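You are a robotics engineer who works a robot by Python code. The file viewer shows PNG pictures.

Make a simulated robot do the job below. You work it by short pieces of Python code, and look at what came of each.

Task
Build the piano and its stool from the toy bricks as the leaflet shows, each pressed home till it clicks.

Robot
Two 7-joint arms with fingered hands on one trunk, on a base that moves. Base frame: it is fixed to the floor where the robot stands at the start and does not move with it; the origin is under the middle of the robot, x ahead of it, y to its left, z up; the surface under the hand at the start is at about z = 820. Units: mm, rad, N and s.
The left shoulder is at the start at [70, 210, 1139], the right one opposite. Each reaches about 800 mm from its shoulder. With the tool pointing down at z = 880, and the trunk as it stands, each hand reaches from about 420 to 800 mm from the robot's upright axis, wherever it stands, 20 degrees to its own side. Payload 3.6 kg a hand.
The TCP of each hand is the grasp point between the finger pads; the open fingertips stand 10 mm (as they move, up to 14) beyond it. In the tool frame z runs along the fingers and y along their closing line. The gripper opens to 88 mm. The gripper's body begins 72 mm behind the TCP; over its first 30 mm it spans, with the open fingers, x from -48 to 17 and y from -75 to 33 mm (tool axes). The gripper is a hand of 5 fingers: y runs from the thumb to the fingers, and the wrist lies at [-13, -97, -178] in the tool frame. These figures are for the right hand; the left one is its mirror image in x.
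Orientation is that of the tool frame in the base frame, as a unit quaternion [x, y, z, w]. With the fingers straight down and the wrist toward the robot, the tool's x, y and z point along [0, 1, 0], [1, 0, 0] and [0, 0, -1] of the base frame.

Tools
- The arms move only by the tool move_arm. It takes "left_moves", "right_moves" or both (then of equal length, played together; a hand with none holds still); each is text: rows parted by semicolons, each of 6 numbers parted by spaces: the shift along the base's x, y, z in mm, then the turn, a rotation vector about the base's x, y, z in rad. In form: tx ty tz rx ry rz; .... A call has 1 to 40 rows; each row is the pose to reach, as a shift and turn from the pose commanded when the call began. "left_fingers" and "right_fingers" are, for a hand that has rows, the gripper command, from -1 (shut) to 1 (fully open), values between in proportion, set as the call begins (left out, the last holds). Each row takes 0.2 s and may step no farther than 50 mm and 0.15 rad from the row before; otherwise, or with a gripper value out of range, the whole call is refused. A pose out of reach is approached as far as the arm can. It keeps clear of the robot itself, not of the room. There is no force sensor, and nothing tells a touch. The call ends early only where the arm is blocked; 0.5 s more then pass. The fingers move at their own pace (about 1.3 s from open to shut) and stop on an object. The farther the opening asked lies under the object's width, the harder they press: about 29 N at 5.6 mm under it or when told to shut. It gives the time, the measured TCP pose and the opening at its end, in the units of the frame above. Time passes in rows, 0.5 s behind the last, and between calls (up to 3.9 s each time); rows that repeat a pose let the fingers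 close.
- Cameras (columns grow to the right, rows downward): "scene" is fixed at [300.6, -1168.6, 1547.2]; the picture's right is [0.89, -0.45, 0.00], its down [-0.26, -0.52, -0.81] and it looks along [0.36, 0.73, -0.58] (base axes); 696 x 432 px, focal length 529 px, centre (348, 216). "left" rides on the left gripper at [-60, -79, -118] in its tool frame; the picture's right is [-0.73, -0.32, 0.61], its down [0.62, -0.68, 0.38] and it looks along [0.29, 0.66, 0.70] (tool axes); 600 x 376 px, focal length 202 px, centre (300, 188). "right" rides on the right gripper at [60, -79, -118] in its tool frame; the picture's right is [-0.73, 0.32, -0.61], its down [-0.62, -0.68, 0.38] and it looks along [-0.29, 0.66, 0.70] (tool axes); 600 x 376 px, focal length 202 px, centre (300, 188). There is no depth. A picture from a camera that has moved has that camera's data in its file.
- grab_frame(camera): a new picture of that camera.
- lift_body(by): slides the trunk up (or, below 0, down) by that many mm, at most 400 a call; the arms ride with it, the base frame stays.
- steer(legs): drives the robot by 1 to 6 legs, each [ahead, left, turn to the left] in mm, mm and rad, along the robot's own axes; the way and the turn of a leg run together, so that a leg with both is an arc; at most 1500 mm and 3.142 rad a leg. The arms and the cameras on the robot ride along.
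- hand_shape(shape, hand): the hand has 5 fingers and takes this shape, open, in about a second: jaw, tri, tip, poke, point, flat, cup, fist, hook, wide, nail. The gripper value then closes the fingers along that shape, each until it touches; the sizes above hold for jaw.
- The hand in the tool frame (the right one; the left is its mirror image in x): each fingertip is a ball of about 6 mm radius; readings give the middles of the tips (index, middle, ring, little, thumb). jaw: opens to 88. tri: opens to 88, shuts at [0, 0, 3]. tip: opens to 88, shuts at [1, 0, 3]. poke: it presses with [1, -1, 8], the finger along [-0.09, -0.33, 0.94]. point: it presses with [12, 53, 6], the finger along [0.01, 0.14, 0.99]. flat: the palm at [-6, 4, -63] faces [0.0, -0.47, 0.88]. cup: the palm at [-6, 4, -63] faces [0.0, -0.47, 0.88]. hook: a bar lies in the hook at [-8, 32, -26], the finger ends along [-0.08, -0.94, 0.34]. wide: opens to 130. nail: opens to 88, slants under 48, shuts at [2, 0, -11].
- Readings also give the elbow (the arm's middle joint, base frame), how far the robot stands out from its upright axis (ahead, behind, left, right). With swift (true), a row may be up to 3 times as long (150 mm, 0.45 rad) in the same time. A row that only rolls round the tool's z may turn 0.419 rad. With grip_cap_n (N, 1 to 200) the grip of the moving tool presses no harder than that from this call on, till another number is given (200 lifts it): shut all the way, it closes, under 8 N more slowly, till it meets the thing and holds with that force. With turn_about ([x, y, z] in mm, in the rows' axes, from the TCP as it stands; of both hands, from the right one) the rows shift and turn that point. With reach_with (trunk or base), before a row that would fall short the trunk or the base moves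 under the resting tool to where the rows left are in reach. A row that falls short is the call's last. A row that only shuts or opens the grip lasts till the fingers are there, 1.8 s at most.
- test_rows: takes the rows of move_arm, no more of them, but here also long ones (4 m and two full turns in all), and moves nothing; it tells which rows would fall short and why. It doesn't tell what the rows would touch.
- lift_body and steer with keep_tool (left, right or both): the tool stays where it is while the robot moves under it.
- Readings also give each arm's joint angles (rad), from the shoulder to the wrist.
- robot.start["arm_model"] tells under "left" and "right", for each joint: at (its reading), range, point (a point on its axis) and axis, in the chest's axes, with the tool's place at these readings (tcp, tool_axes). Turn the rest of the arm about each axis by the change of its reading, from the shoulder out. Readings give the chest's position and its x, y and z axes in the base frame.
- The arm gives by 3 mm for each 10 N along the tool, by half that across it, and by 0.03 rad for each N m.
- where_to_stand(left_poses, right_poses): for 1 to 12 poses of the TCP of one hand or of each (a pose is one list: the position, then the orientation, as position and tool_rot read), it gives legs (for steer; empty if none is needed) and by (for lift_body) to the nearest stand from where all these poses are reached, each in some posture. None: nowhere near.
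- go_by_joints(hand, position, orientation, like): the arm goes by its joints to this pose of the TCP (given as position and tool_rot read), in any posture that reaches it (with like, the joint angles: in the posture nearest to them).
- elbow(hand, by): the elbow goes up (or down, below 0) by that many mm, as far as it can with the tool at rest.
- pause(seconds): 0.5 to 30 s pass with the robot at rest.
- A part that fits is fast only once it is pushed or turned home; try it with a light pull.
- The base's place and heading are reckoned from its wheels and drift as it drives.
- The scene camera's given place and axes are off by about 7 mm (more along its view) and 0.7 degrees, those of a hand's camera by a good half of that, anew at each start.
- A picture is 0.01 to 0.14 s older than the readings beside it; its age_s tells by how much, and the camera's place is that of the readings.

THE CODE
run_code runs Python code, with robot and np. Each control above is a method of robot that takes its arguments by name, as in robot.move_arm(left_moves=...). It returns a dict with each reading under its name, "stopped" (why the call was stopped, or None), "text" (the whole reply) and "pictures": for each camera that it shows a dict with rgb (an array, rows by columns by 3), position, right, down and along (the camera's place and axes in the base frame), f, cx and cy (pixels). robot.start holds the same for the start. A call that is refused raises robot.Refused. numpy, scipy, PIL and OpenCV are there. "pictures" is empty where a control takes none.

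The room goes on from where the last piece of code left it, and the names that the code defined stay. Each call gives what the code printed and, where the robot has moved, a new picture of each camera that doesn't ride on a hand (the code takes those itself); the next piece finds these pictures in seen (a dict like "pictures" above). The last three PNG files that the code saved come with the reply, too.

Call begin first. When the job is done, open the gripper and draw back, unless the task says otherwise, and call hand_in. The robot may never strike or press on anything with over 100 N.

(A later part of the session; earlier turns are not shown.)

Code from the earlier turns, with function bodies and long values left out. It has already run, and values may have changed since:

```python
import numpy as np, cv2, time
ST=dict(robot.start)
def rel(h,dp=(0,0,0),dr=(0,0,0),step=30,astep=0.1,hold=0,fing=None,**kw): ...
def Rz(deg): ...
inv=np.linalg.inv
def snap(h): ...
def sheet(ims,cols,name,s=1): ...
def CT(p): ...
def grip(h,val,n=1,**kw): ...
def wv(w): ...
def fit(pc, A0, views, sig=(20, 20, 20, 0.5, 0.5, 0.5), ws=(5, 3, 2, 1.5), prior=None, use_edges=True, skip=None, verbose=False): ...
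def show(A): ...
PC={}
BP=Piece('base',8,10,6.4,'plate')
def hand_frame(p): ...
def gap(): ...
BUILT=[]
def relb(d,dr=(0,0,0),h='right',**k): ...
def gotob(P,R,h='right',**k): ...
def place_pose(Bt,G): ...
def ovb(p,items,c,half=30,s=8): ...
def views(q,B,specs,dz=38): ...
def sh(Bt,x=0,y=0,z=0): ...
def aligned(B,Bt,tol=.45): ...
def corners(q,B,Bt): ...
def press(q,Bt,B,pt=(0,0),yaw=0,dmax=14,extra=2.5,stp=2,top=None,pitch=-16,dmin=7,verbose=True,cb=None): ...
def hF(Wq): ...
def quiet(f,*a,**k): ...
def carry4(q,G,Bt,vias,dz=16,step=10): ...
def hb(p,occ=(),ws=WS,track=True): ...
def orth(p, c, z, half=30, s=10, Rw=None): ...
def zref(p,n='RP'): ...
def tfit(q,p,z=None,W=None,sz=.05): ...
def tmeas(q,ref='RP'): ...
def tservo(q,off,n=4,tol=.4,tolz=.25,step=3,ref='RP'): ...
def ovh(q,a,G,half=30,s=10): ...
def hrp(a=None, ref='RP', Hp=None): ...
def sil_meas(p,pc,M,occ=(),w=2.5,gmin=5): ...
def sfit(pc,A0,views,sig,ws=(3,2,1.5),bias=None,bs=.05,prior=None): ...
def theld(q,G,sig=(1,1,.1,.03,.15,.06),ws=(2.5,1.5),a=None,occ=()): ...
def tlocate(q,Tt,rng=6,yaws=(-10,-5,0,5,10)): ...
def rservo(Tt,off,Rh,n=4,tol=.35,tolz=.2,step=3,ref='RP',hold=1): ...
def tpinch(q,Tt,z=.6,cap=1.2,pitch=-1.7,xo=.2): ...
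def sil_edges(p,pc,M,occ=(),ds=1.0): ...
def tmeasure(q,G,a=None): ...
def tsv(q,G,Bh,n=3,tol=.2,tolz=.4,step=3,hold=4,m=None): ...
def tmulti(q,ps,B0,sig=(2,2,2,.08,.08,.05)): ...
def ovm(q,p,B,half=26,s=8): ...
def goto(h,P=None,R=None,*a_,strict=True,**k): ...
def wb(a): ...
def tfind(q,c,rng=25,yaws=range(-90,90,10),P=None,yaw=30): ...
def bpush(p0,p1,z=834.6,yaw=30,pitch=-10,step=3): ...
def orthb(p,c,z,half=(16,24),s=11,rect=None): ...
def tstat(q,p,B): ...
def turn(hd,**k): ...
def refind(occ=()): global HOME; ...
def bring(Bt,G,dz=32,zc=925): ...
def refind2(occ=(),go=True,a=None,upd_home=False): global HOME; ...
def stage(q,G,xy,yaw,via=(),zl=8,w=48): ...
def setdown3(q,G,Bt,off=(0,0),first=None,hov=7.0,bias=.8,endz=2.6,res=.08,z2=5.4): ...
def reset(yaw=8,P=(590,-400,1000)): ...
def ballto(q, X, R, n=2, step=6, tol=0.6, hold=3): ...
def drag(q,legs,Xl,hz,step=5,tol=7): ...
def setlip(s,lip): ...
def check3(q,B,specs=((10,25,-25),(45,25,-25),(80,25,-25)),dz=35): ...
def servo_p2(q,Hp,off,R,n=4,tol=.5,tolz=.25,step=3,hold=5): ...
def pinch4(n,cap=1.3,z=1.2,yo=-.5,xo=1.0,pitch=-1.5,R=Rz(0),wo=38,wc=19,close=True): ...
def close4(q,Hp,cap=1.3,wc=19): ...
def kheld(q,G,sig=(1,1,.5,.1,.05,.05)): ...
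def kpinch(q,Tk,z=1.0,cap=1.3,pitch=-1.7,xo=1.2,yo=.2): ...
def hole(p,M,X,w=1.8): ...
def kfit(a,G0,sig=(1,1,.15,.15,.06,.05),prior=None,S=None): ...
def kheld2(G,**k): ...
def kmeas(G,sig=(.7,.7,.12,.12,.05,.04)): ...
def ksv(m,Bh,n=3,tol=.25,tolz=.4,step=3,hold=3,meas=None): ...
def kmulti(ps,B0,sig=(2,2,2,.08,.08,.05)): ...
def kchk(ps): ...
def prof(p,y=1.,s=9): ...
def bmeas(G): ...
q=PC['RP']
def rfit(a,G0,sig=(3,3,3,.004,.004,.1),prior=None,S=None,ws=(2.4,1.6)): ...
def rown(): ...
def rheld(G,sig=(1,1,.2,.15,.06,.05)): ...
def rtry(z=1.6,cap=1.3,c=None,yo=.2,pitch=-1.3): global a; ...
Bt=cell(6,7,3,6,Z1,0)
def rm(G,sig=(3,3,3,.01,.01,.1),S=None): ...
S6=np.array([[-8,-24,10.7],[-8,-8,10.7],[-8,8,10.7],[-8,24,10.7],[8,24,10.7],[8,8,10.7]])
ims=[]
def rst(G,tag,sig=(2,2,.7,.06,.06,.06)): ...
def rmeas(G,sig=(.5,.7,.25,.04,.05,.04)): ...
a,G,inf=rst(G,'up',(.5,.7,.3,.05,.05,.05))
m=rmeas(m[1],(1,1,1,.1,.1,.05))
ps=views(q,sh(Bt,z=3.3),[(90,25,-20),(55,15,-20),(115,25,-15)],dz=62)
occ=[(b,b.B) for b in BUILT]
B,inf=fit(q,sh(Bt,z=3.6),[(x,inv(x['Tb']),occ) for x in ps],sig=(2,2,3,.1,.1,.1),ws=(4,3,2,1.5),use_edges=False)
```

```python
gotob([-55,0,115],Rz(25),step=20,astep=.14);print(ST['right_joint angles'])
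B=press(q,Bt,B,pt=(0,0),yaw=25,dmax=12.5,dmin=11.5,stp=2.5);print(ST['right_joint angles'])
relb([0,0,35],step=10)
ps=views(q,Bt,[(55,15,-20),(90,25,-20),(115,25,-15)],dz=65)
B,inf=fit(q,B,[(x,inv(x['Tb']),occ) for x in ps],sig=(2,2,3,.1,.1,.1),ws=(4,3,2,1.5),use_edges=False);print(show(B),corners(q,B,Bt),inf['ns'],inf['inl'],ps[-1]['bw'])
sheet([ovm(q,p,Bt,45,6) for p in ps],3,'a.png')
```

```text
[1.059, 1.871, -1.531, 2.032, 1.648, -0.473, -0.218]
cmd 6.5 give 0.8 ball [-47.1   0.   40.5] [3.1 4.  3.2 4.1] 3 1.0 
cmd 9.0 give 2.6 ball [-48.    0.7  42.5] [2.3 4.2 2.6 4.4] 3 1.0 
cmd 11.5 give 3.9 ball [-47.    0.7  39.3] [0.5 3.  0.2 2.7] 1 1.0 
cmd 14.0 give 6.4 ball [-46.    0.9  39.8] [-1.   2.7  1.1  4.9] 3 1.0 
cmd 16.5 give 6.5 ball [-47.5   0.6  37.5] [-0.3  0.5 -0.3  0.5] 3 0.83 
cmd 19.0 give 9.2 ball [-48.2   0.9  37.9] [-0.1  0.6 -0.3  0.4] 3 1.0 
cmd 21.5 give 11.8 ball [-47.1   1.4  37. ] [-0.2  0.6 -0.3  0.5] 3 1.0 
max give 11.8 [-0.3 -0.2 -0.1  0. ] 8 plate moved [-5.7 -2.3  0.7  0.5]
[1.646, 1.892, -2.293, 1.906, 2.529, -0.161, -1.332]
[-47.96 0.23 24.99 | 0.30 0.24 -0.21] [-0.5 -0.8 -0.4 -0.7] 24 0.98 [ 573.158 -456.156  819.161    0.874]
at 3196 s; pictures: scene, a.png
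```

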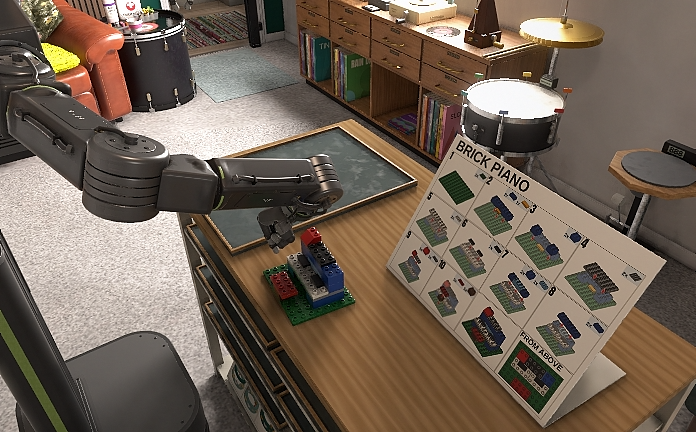

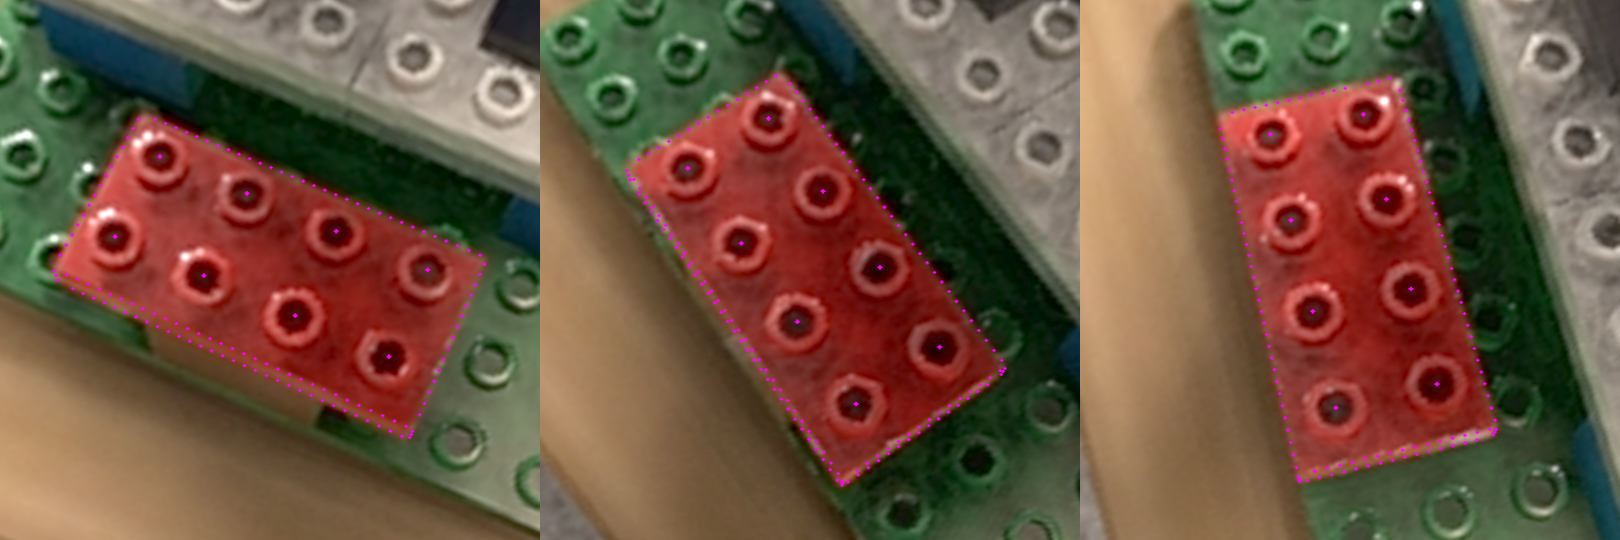

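```python
q=PC['RP']; q.B=Bt.copy(); BUILT.append(q)
print(BP.__dict__.keys())
print(BP.B if hasattr(BP,'B') else None)
r=robot.pause(seconds=0.5)
print(r['text'])
p=robot.grab_frame(camera='right')
from PIL import Image
print(p['pictures'].keys())
Image.fromarray(p['pictures']['right']['rgb']).resize((1200,752),Image.LANCZOS).save('r.png')
for b in BUILT:
    print(b.name, np.round(b.B[:3,3],1) if getattr(b.B,'shape',None)==(4,4) else b.B)
```

```text
dict_keys(['name', 'nx', 'ny', 'h', 'kind', 'W', 'B', 'a', 'b', 'V', 'N', 'D', 'edges', 'st'])
None
clock: 3196.6
left_position: [557.5, 298.3, 1180.0]
left_tool_rot: [0.649, 0.761, -0.002, 0.001]
left_grip_width: 13.7
left_shape: tri
left_fingertips: [[-8.6, 13.2, 4.0], [6.9, 13.2, 2.8], [20.3, -5.9, -46.4], [30.9, -7.4, -51.8], [0.0, -14.3, 3.2]]
left_joint angles: [2.381, 1.155, -2.072, 1.991, 1.48, -1.227, 0.848]
left_elbow: [208.6, 444.1, 1316.7]
right_position: [527.8, -427.8, 914.2]
right_tool_rot: [-0.226, 0.974, 0.0, -0.002]
right_grip_width: 0.0
right_shape: poke
right_fingertips: [[2.1, 0.2, 3.8], [-8.0, -3.2, -39.5], [-21.0, -5.9, -45.2], [-30.7, -7.3, -52.1], [4.6, -2.9, -33.8]]
right_joint angles: [1.306, 1.428, -1.676, 1.51, 2.19, -1.408, -1.969]
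right_elbow: [309.4, -541.4, 1198.4]
trunk travel left (down, up): [-753.0, 187.0]
robot x, y, heading: [99.6, -55.3, 0.146]
stands out: [552.0, 267.0, 553.0, 583.0]
chest position: [100.3, -57.5, 1219.0]
chest axes: [[0.9898, 0.1424, -0.0021], [-0.1424, 0.9898, 0.0005], [0.0021, -0.0002, 1.0]]
dict_keys(['right'])
Y [8.  0.  6.4]
B1 [32.  32.   6.4]
B2 [ 32.  -32.    6.4]
b1 [ 0.  48.   6.4]
b2 [  0.  -48.    6.4]
G1 [16.  32.  25.6]
G2 [ 16.  -32.   25.6]
W2 [ 0. 32. 32.]
W1 [  0. -32.  32.]
T1 [ 8.  32.  38.4]
T2 [  8.  -32.   38.4]
b4 [32. 48. 32.]
LB [32.  0. 32.]
b3 [ 32. -48.  32.]
B3 [32.  32.  51.2]
B4 [ 32.  -32.   51.2]
SL [32.  48.  70.4]
K [32.   0.  70.4]
BR [-48.    0.    6.4]
RP [-48.    0.   25.6]
at 3197 s; pictures: scene, r.png
```

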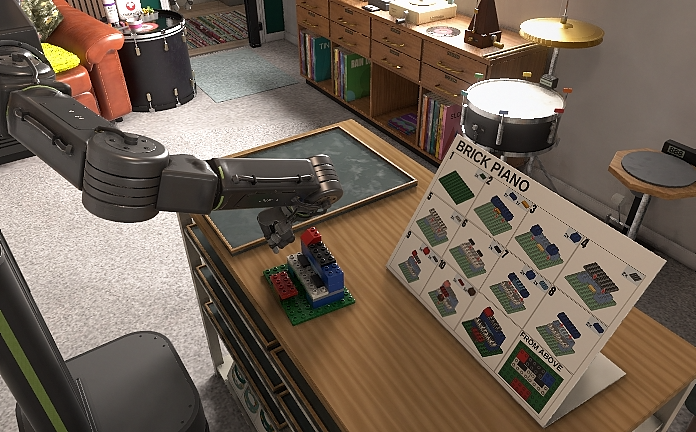

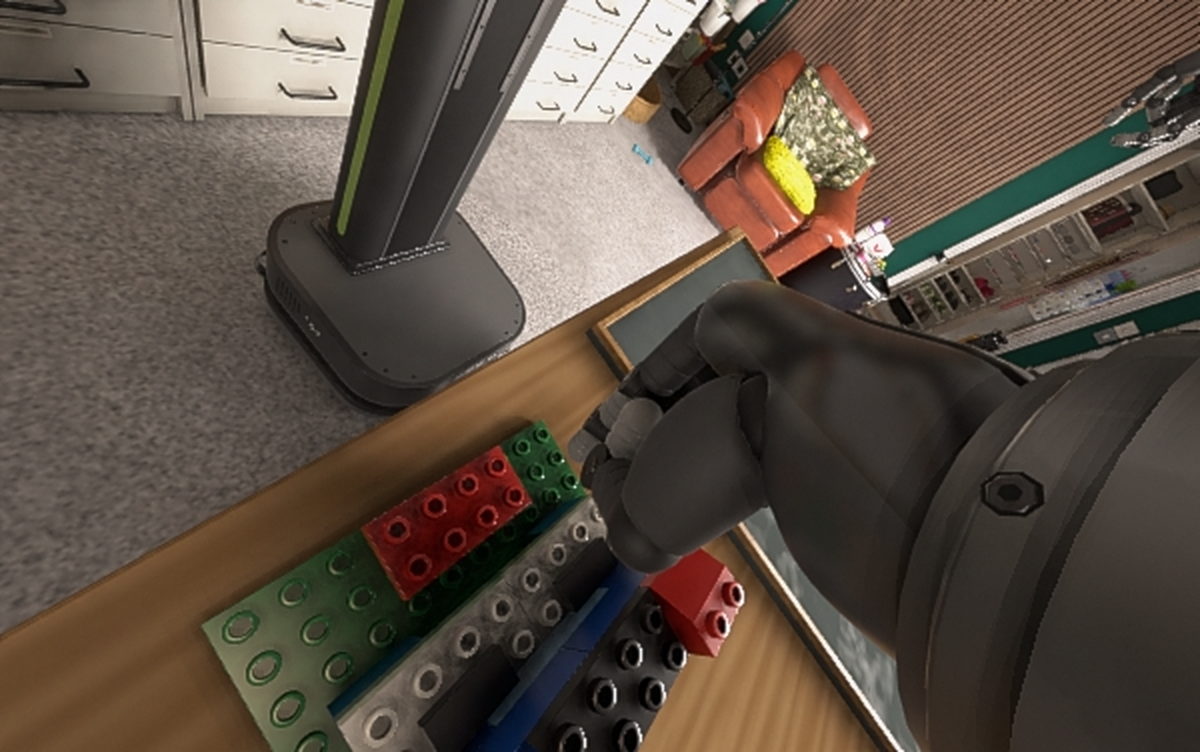

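```python
r=robot.move_arm(right_moves="0 0 25 0 0 0; 0 0 55 0 0 0; 0 0 85 0 0 0")
print(r['stopped'], r['right_position'])
p=robot.grab_frame(camera='right')['pictures']['right']
Image.fromarray(p['rgb']).resize((1200,752),Image.LANCZOS).save('r.png')
s=robot.grab_frame(camera='scene')['pictures']['scene']
Image.fromarray(s['rgb']).crop((240,200,380,340)).resize((980,980),Image.LANCZOS).save('s.png')
s0=robot.start['pictures']['scene']
Image.fromarray(s0['rgb']).crop((240,200,380,340)).resize((980,980),Image.LANCZOS).save('s0.png')
import os,glob
print(sorted(glob.glob('*.png'),key=os.path.getmtime)[:60])
```

```text
None [527.1, -426.8, 958.7]
['scene.png', 'left.png', 'right.png', 'p6.png', 'p5.png', 'p9.png', 'p10.png', 'p3.png', 'p4.png', 'p8.png', 'p7.png', 'p11.png', 'p12.png', 'c.png', 'now.png', 'b.png', 'a.png', 'r.png', 's.png', 's0.png']
at 3198 s; pictures: scene, r.png, s.png, s0.png
```

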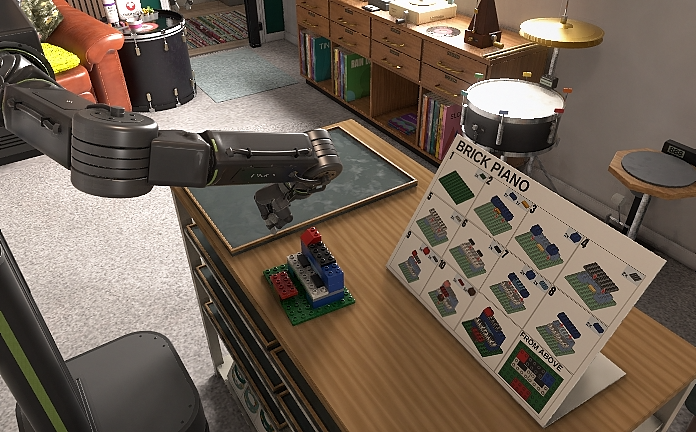

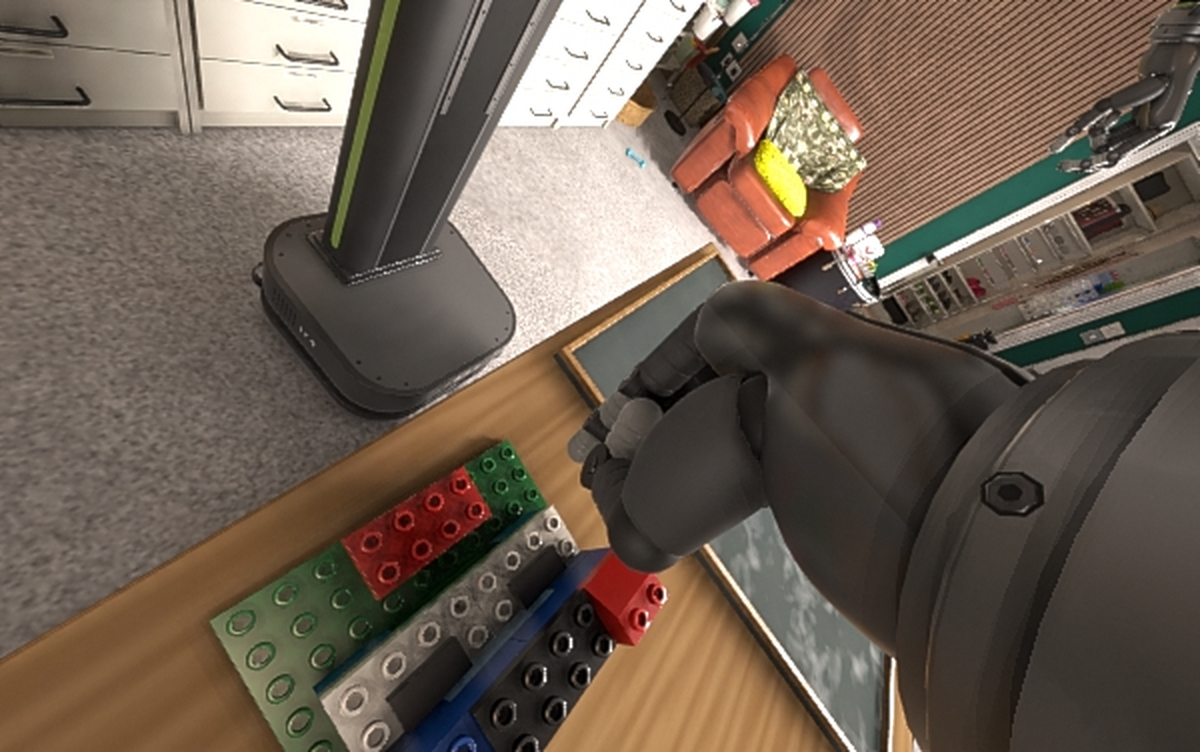

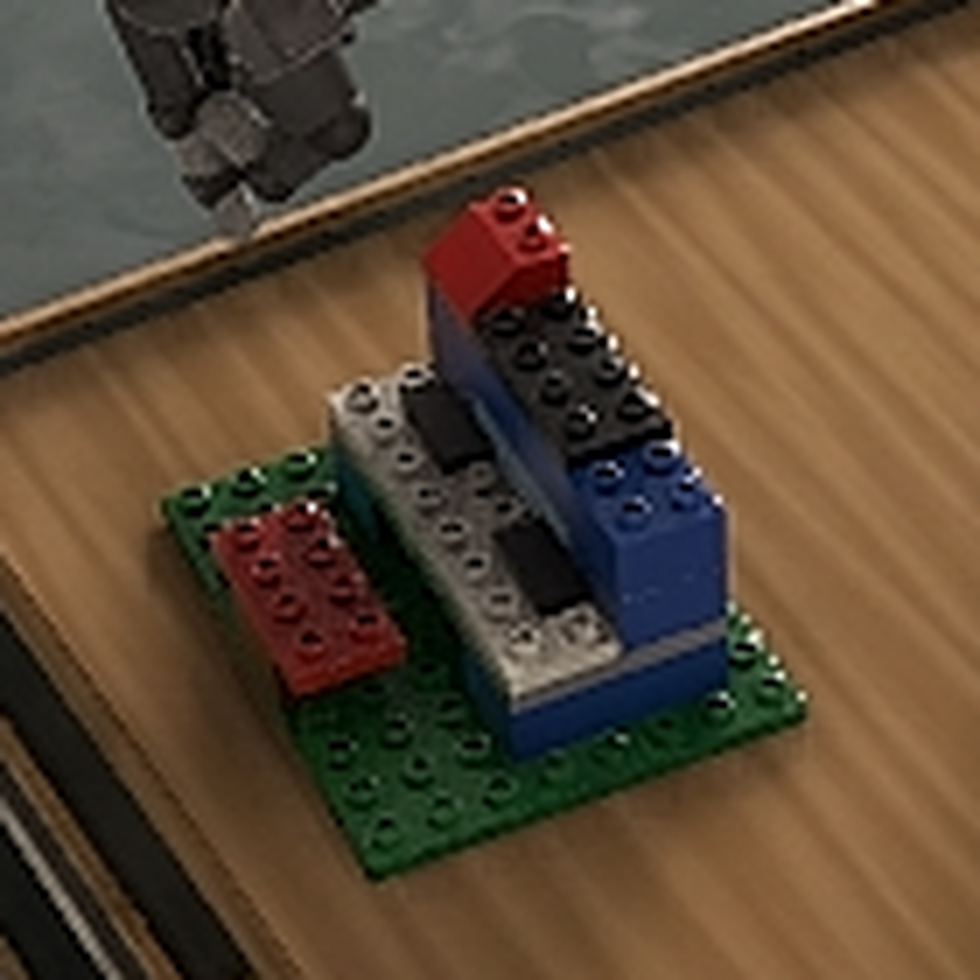

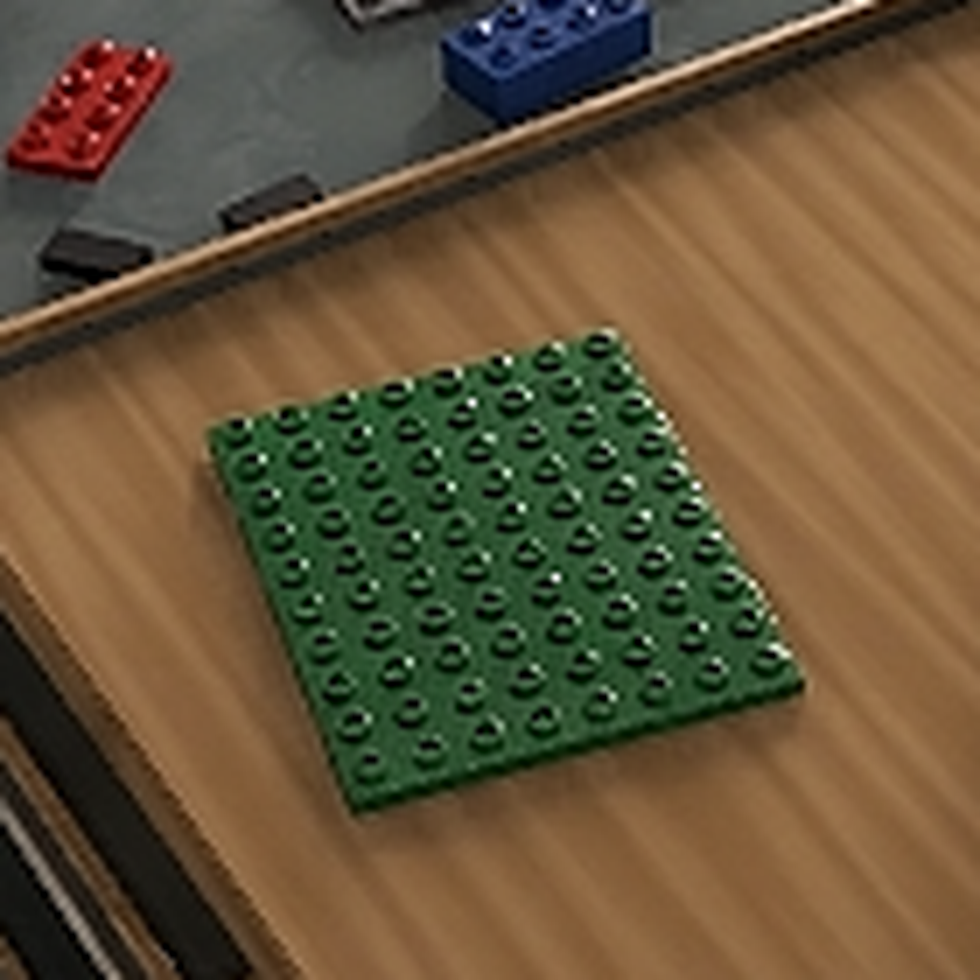

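```python
print(r['text'][:900])
def scene_xy(p,u,v,z):
    d=np.array(p['along'])+np.array(p['right'])*(u-p['cx'])/p['f']+np.array(p['down'])*(v-p['cy'])/p['f']
    o=np.array(p['position']); t=(z-o[2])/d[2]; return (o+t*d)[:2]
c0=[(207,430),(615,328),(805,680),(353,803)]
c1=[(160,500),(808,702),(372,868)]
P0=[scene_xy(s0,240+u/7,200+v/7,824) for u,v in c0]
P1=[scene_xy(s,240+u/7,200+v/7,824) for u,v in c1]
print(np.round(P0,1),np.round(P1,1))
m0=(P0[0]+P0[2])/2; m1=(P1[0]+P1[1])/2
print(m0,m1,np.linalg.norm(m1-m0))
a0=np.degrees(np.arctan2(*(P0[0]-P0[2])[::-1])); a1=np.degrees(np.arctan2(*(P1[0]-P1[1])[::-1])); print(a0,a1)
```

```text
clock: 3197.7
left_position: [557.5, 298.1, 1180.3]
left_tool_rot: [0.65, 0.76, -0.002, 0.001]
left_grip_width: 13.7
left_shape: tri
left_fingertips: [[-8.6, 13.2, 4.0], [6.9, 13.2, 2.8], [20.3, -5.9, -46.4], [30.9, -7.4, -51.8], [0.0, -14.3, 3.2]]
left_joint angles: [2.384, 1.154, -2.072, 1.986, 1.487, -1.23, 0.846]
left_elbow: [210.5, 446.0, 1316.8]
right_position: [527.1, -426.8, 958.7]
right_tool_rot: [-0.223, 0.975, 0.0, 0.0]
right_grip_width: 0.0
right_shape: poke
right_fingertips: [[2.1, 0.2, 3.8], [-8.0, -3.2, -39.5], [-21.0, -5.9, -45.2], [-30.7, -7.3, -52.1], [4.6, -2.9, -33.8]]
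right_joint angles: [2.173, 1.421, -2.515, 1.569, 2.299, -1.419, -1.95]
right_elbow: [305.0, -545.8, 1234.4]
right hand out of reach, approached as far as the arm can: row 2 (row 2: joint 3, 6 at its end (1 is at the shoulder); short by 9.0 mm and 0.0 rad)
right joints allow a turn about the tool's z of
[[ 534.6 -332.8]
 [ 664.8 -343.3]
 [ 646.5 -508.2]
 [ 517.3 -495.6]] [[ 511.5 -356.6]
 [ 643.3 -516.2]
 [ 513.2 -519.5]]
[ 590.535 -420.486] [ 577.392 -436.409] 20.646492127400467
122.54740149844163 129.56440180905562
at 3198 s; pictures: none, as the robot has not moved
```

View p12.png

```text
The path p12.png is not an absolute path, it should start with `/`. Maybe you meant /p12.png?
```

```python
print(os.getcwd())
ims=[Image.open(f'p{i}.png').convert('RGB') for i in (9,10,11,12)]
print([i.size for i in ims])
W=Image.new('RGB',(1400,1400),'white')
for k,im in enumerate(ims):
    im=im.copy(); im.thumbnail((700,700)); W.paste(im,((k%2)*700,(k//2)*700))
W.save('a.png')
Image.fromarray(s['rgb']).crop((380,130,670,430)).resize((1160,1200),Image.LANCZOS).save('b.png')
```

```text
/workdir/runs/start0
[(990, 828), (990, 828), (990, 828), (990, 828)]
at 3198 s; pictures: a.png, b.png
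```

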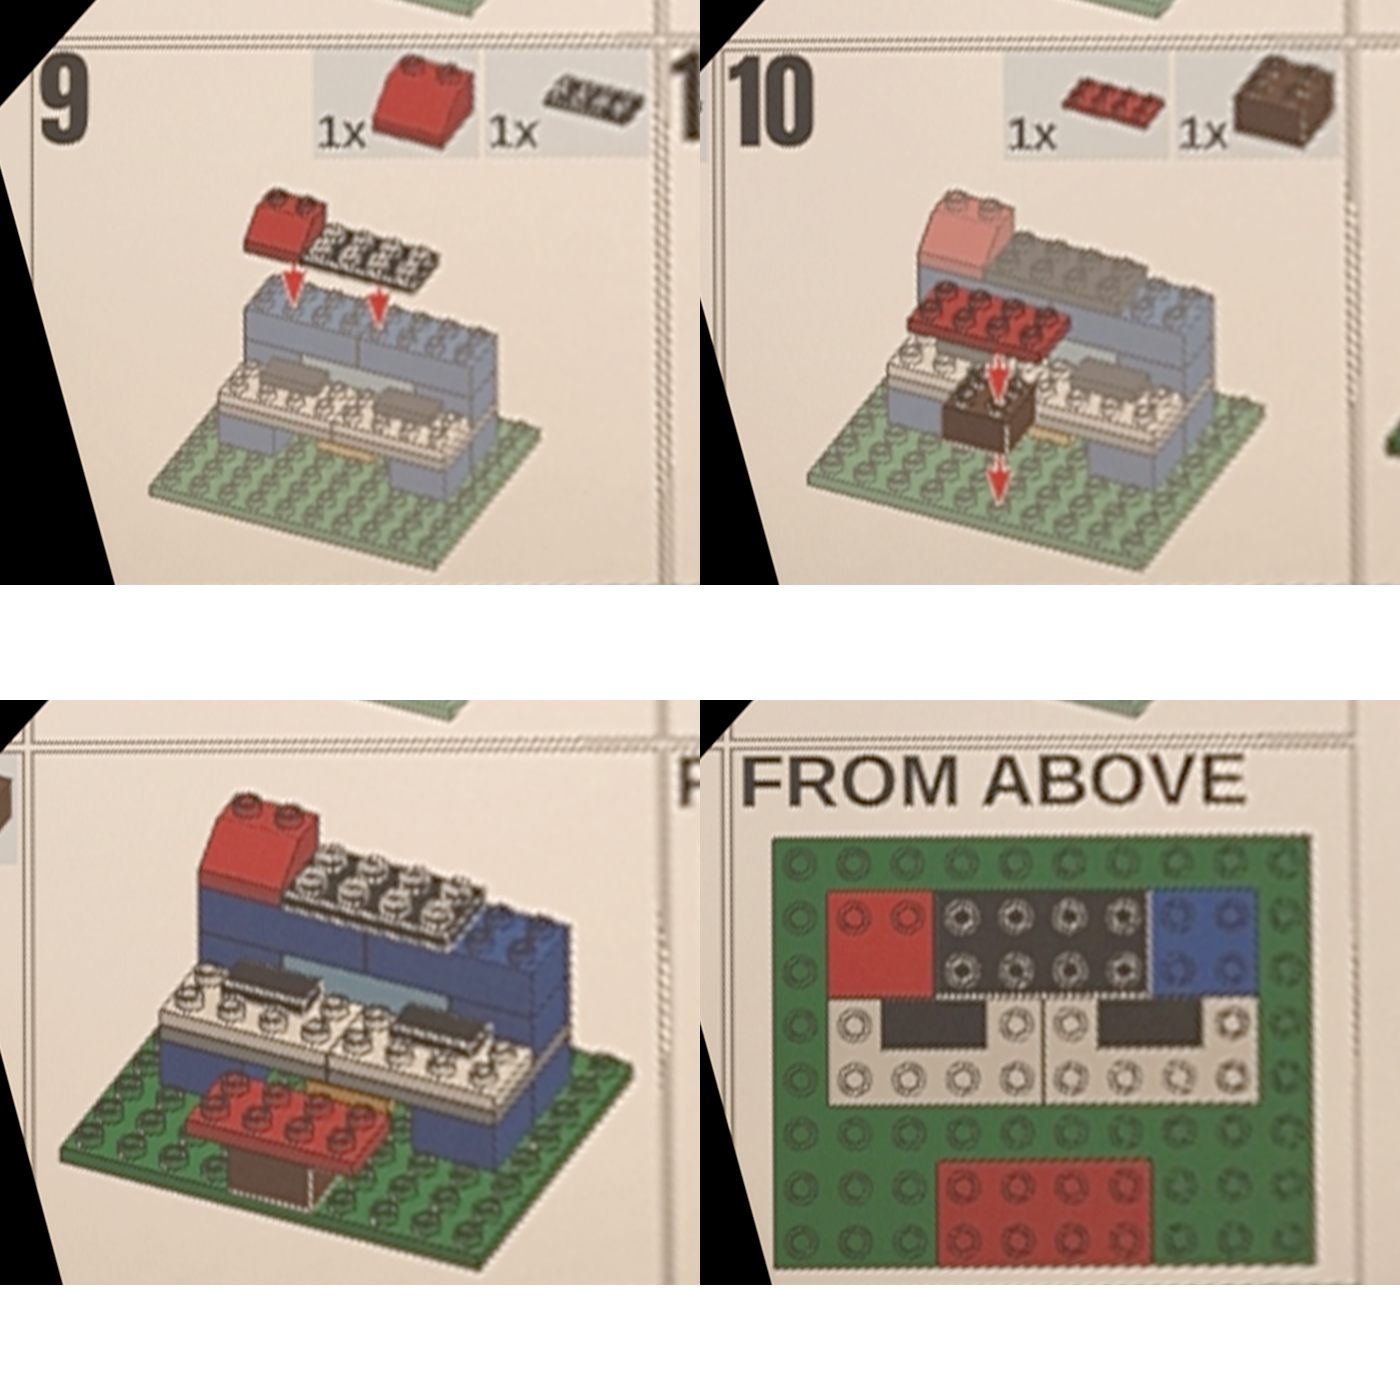

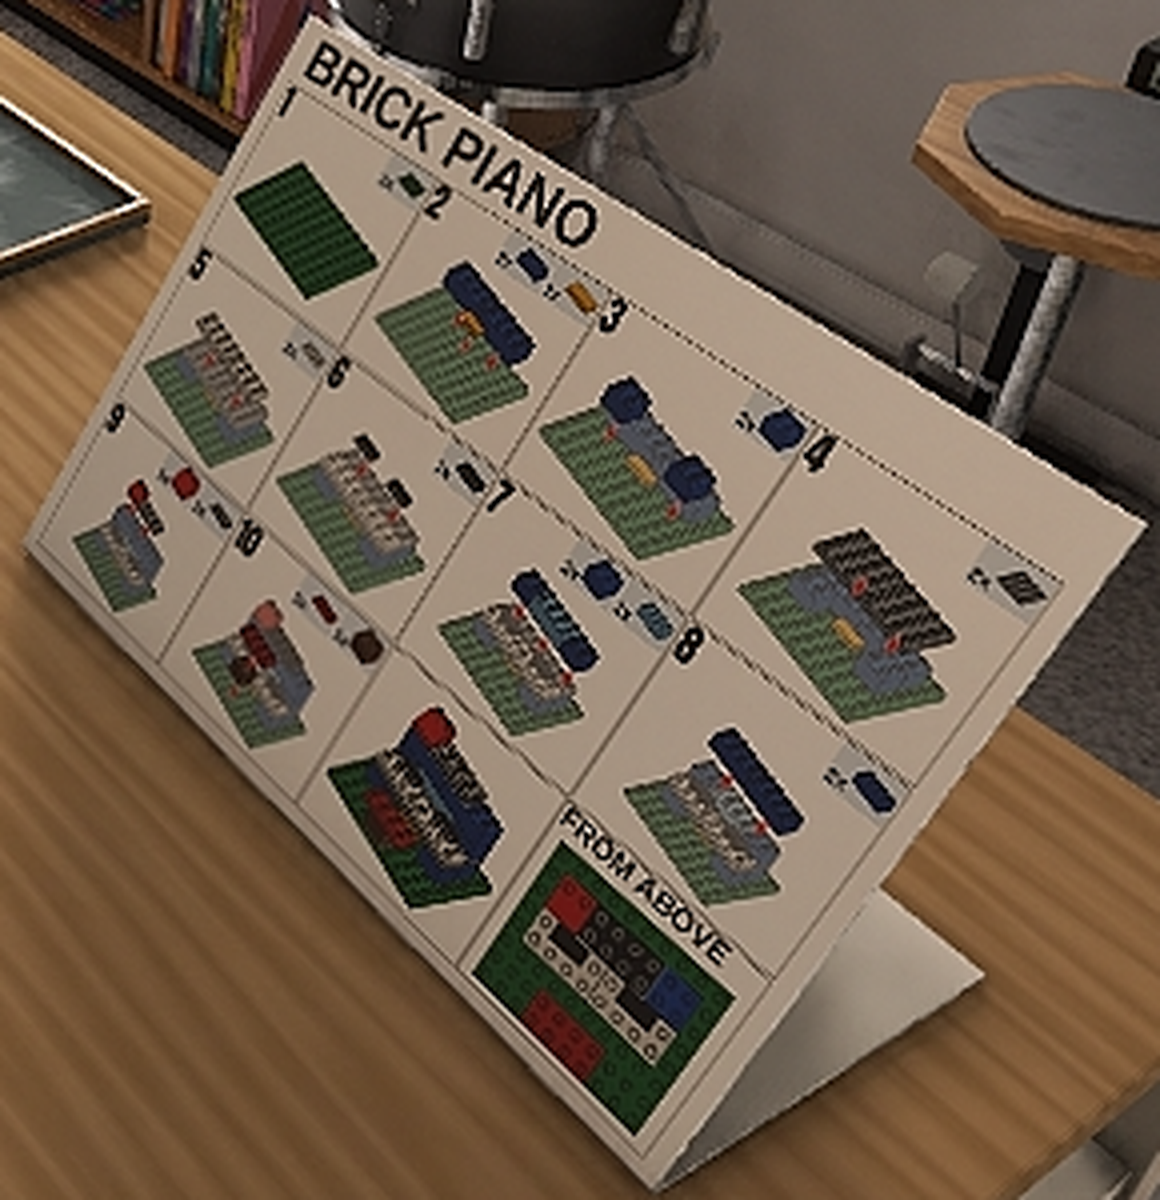

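```python
r=robot.lift_body(by=70)
print(r['stopped'], r['right_position'])
try:
    reset(yaw=8,P=(540,-440,1020))
except Exception as e: print('ERR',e)
r=robot.pause(seconds=0.5)
print(r['text'])
p=robot.grab_frame(camera='right')['pictures']['right']
Image.fromarray(p['rgb']).resize((1200,752),Image.LANCZOS).save('r.png')
```

```text
None [527.5, -425.6, 1028.2]
OFF TARGET [ 0.3  3.1 63.7] None [2.217, 1.408, -2.564, 1.571, 2.311, -1.415, -1.951] 02, 1.0]]
ERR off target
clock: 3200.1
left_position: [558.3, 298.2, 1250.9]
left_tool_rot: [0.65, 0.76, -0.002, 0.001]
left_grip_width: 13.7
left_shape: tri
left_fingertips: [[-8.6, 13.2, 4.0], [6.9, 13.2, 2.8], [20.3, -5.9, -46.4], [30.9, -7.4, -51.8], [0.0, -14.3, 3.2]]
left_joint angles: [2.395, 1.15, -2.08, 1.984, 1.492, -1.23, 0.845]
left_elbow: [207.8, 444.8, 1388.1]
right_position: [528.0, -424.8, 1029.1]
right_tool_rot: [-0.223, 0.975, -0.001, -0.001]
right_grip_width: 0.0
right_shape: poke
right_fingertips: [[2.1, 0.2, 3.8], [-8.0, -3.2, -39.5], [-21.0, -5.9, -45.2], [-30.7, -7.3, -52.1], [4.6, -2.9, -33.8]]
right_joint angles: [2.218, 1.41, -2.562, 1.571, 2.311, -1.417, -1.95]
right_elbow: [307.0, -542.4, 1305.6]
trunk travel left (down, up): [-823.0, 117.0]
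robot x, y, heading: [99.6, -55.3, 0.146]
stands out: [552.0, 267.0, 553.0, 583.0]
chest position: [101.3, -56.5, 1286.7]
chest axes: [[0.9898, 0.1424, -0.002], [-0.1424, 0.9898, 0.0005], [0.0021, -0.0002, 1.0]]
at 3200 s; pictures: scene, r.png
```

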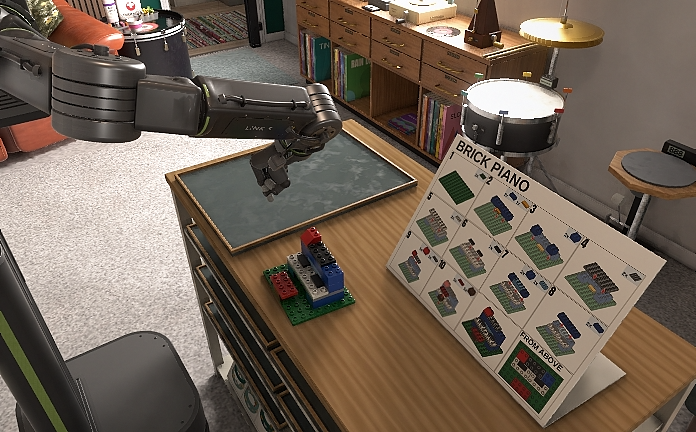

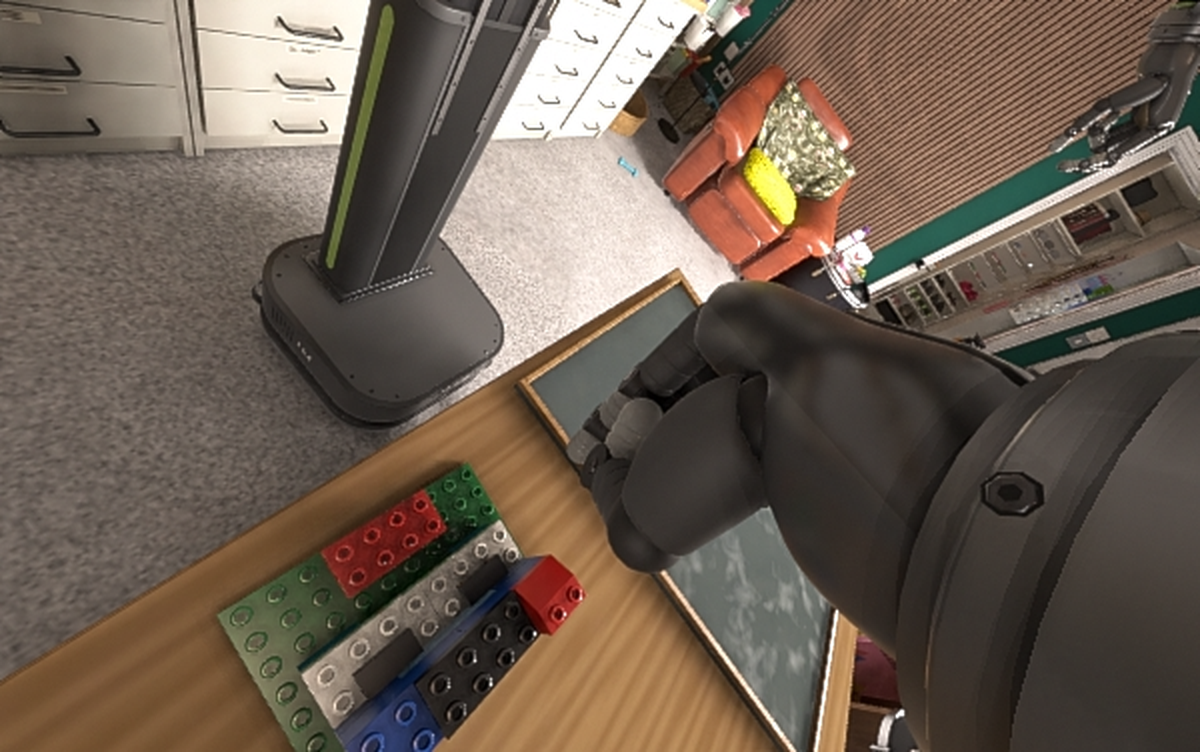

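```python
from scipy.spatial.transform import Rotation as Rot
def Rdown(yaw,tilt=0):
    R0=np.array([[0,1,0],[1,0,0],[0,0,-1.]]).T
    return Rot.from_euler('z',yaw,degrees=True).as_matrix()@Rot.from_euler('y',-tilt,degrees=True).as_matrix()@R0
def rows_to(r,P,R,step=30,astep=0.12):
    P0=np.array(r['right_position']); R0=Rot.from_quat(r['right_tool_rot']).as_matrix()
    d=np.array(P)-P0; w=Rot.from_matrix(R@R0.T).as_rotvec()
    n=int(max(1,np.ceil(np.linalg.norm(d)/step),np.ceil(np.linalg.norm(w)/astep)))
    return '; '.join(' '.join('%.4f'%x for x in np.r_[d,w]*(k+1)/n) for k in range(n))
rows=rows_to(r,(520,-450,1020),Rdown(8))
t=robot.test_rows(right_moves=rows); print(t['text'])
```

```text
every row is in reach
right fingertips at the last pose, as now bent (base frame): [[518.0, -448.0, 1018.0], [517.0, -458.0, 1061.0], [516.0, -471.0, 1067.0], [516.0, -482.0, 1073.0], [515.0, -445.0, 1055.0]]
at 3200 s; pictures: scene
```

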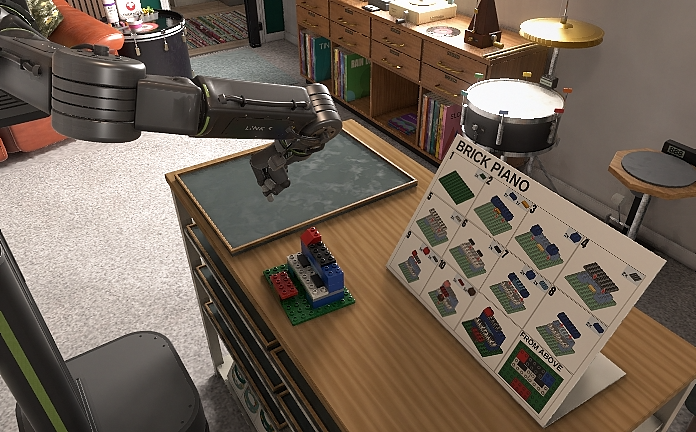

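```python
r=robot.move_arm(right_moves=rows)
print(r['stopped'], r['right_position'], r['right_tool_rot'], r['right_joint angles'], r['right_elbow'])
p=robot.grab_frame(camera='right')['pictures']['right']
Image.fromarray(p['rgb']).resize((1200,752),Image.LANCZOS).save('r.png')
for P,yaw,tilt in [((470,-500,900),8,20),((490,-560,900),0,25),((460,-500,880),0,25)]:
    t=robot.test_rows(right_moves=rows_to(r,P,Rdown(yaw,tilt))); print(P,t['text'])
```

```text
None [518.7, -450.6, 1020.5] [0.657, 0.754, 0.001, 0.001] [1.857, 1.988, -2.1, 2.178, 1.115, -0.798, 0.34] [146.7, -555.8, 1249.7]
(470, -500, 900) every row is in reach
right fingertips at the last pose, as now bent (base frame): [[471.0, -497.0, 897.0], [455.0, -510.0, 937.0], [452.0, -523.0, 942.0], [450.0, -533.0, 947.0], [455.0, -496.0, 931.0]]
(490, -560, 900) every row is in reach
right fingertips at the last pose, as now bent (base frame): [[491.0, -558.0, 897.0], [471.0, -567.0, 935.0], [465.0, -580.0, 940.0], [462.0, -590.0, 945.0], [473.0, -554.0, 930.0]]
(460, -500, 880) every row is in reach
right fingertips at the last pose, as now bent (base frame): [[461.0, -498.0, 877.0], [441.0, -507.0, 915.0], [435.0, -520.0, 920.0], [432.0, -530.0, 925.0], [443.0, -494.0, 910.0]]
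at 3205 s; pictures: scene, r.png
```

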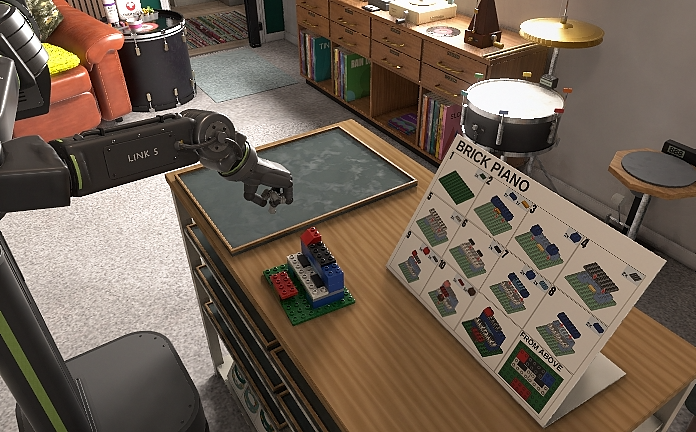

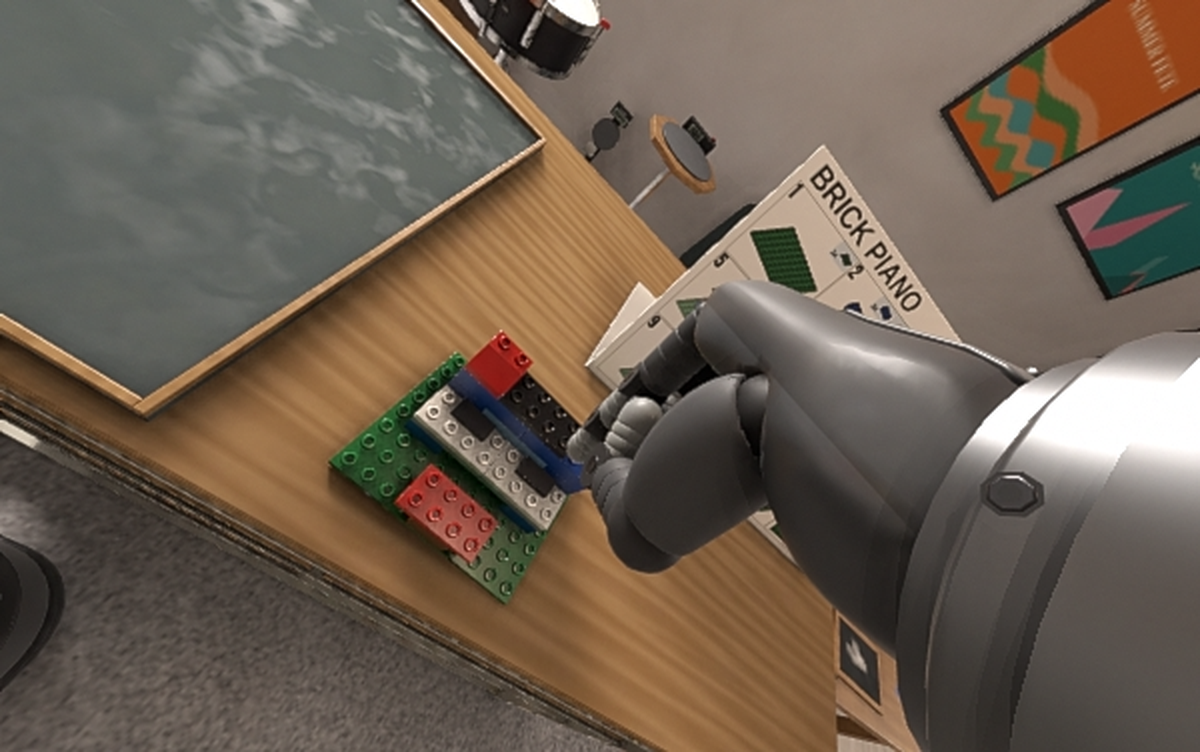

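```python
def mv(P,R):
    global r
    rows=rows_to(r,P,R)
    t=robot.test_rows(right_moves=rows)
    if 'every row is in reach' not in t['text']:
        print(t['text']); raise Exception('reach')
    r=robot.move_arm(right_moves=rows)
    print(r['stopped'], r['right_position'], r['right_elbow'])
mv((500,-590,1000),Rdown(0,35))
mv((510,-590,885),Rdown(0,35))
robot.pause(seconds=0.5)
p=robot.grab_frame(camera='right')['pictures']['right']
Image.fromarray(p['rgb']).resize((1200,752),Image.LANCZOS).save('r.png')
import cv2
def virt(p,target,fov_mm,size=1100,gam=0.7):
    o=np.array(p['position']); a=np.array(target)-o; D=np.linalg.norm(a); a/=D
    rr=np.cross(a,[0,0,1.]); rr/=np.linalg.norm(rr); dd=np.cross(a,rr)
    f=size*D/fov_mm
    u,v=np.meshgrid(np.arange(size)-size/2,np.arange(size)-size/2)
    d=a+rr*u[...,None]/f+dd*v[...,None]/f
    z=d@np.array(p['along'])
    U=(d@np.array(p['right']))/z*p['f']+p['cx']-.5; V=(d@np.array(p['down']))/z*p['f']+p['cy']-.5
    im=cv2.remap(p['rgb'],U.astype('f'),V.astype('f'),cv2.INTER_CUBIC)
    return Image.fromarray((255*(im/255.)**gam).astype('u1'))
virt(p,(573,-456,855),220).save('a.png')
```

```text
None [499.0, -586.9, 1000.9] [105.1, -549.7, 1287.2]
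None [510.2, -590.7, 886.4] [265.1, -552.4, 1257.6]
at 3208 s; pictures: scene, r.png, a.png
```

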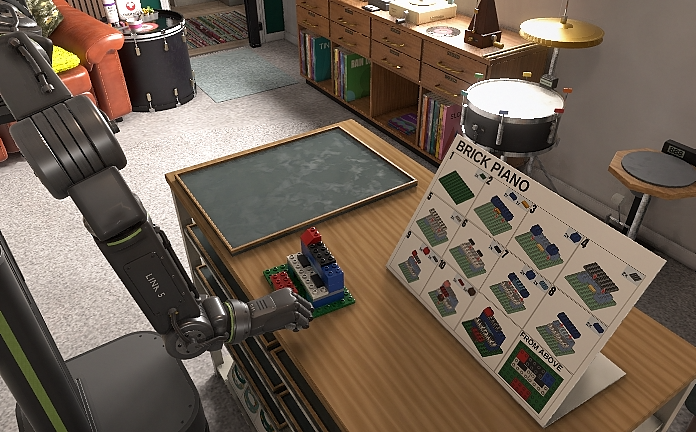

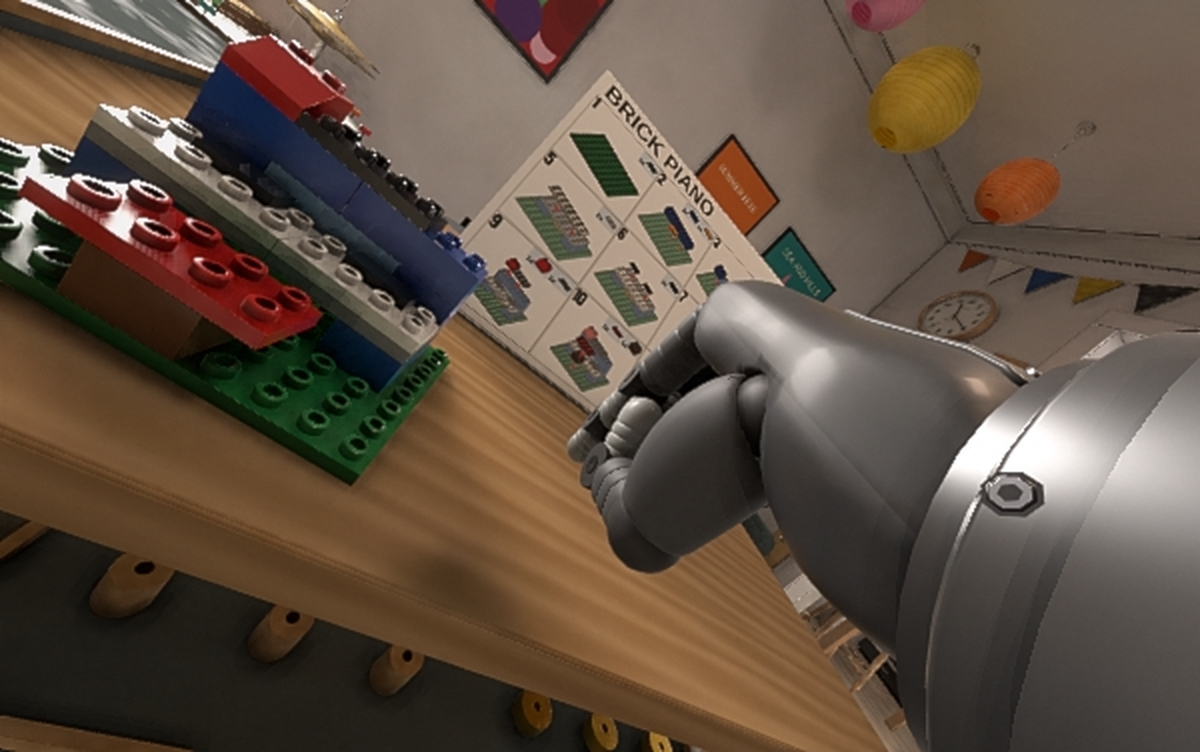

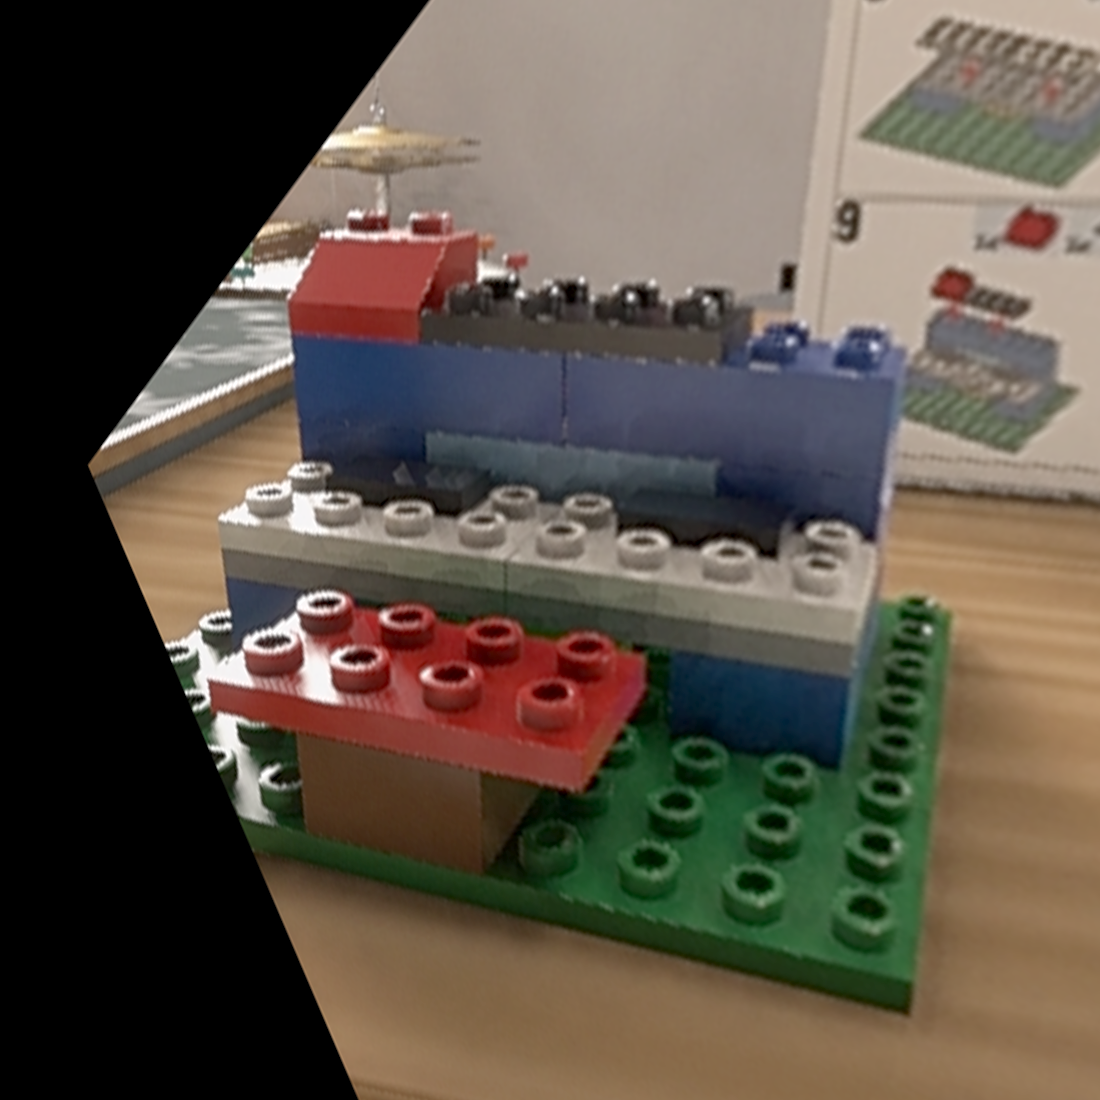

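```python
mv((500,-590,1000),Rdown(0,35))
mv((500,-440,1080),Rdown(0,15))
r=robot.hand_shape(shape='jaw',hand='right')
r=robot.move_arm(right_moves="0 0 0 0 0 0; 0 0 0 0 0 0; 0 0 0 0 0 0",right_fingers=1)
mv((480,-300,1120),Rdown(0,15))
r=robot.hand_shape(shape='jaw',hand='left')
r=robot.move_arm(left_moves="0 0 0 0 0 0; 0 0 0 0 0 0; 0 0 0 0 0 0",left_fingers=1)
r=robot.pause(seconds=2)
print(r['text'][:900])
s=robot.grab_frame(camera='scene')['pictures']['scene']
Image.fromarray(s['rgb']).crop((240,200,380,340)).resize((980,980),Image.LANCZOS).save('s.png')
Image.fromarray(s0['rgb']).save('s0.png')
```

```text
None [500.6, -590.2, 995.3] [153.8, -558.6, 1325.8]
None [501.2, -440.3, 1080.5] [192.5, -513.5, 1464.8]
right hand would fall short: row 2, 3, 4, 5 (row 2: joint 4 at its end (1 is at the shoulder); short by 31.0 mm and 0.0 rad; the last pose is in reach with the trunk moved by -250.0 mm; with reach_with the robot looks for a place from which the rows are in reach)
right fingertips at the last pose, as now bent (base frame): [[528.0, -295.0, 1131.0], [529.0, -309.0, 1131.0], [528.0, -323.0, 1134.0], [522.0, -337.0, 1149.0], [432.0, -300.0, 1107.0]]
Traceback (most recent call last):
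  File "code367", line 5, in <module>
    mv((480,-300,1120),Rdown(0,15))
    ~~^^^^^^^^^^^^^^^^^^^^^^^^^^^^^
  File "code366", line 6, in mv
    print(t['text']); raise Exception('reach')
                      ^^^^^^^^^^^^^^^^^^^^^^^^
Exception: reach
at 3213 s; pictures: scene
```

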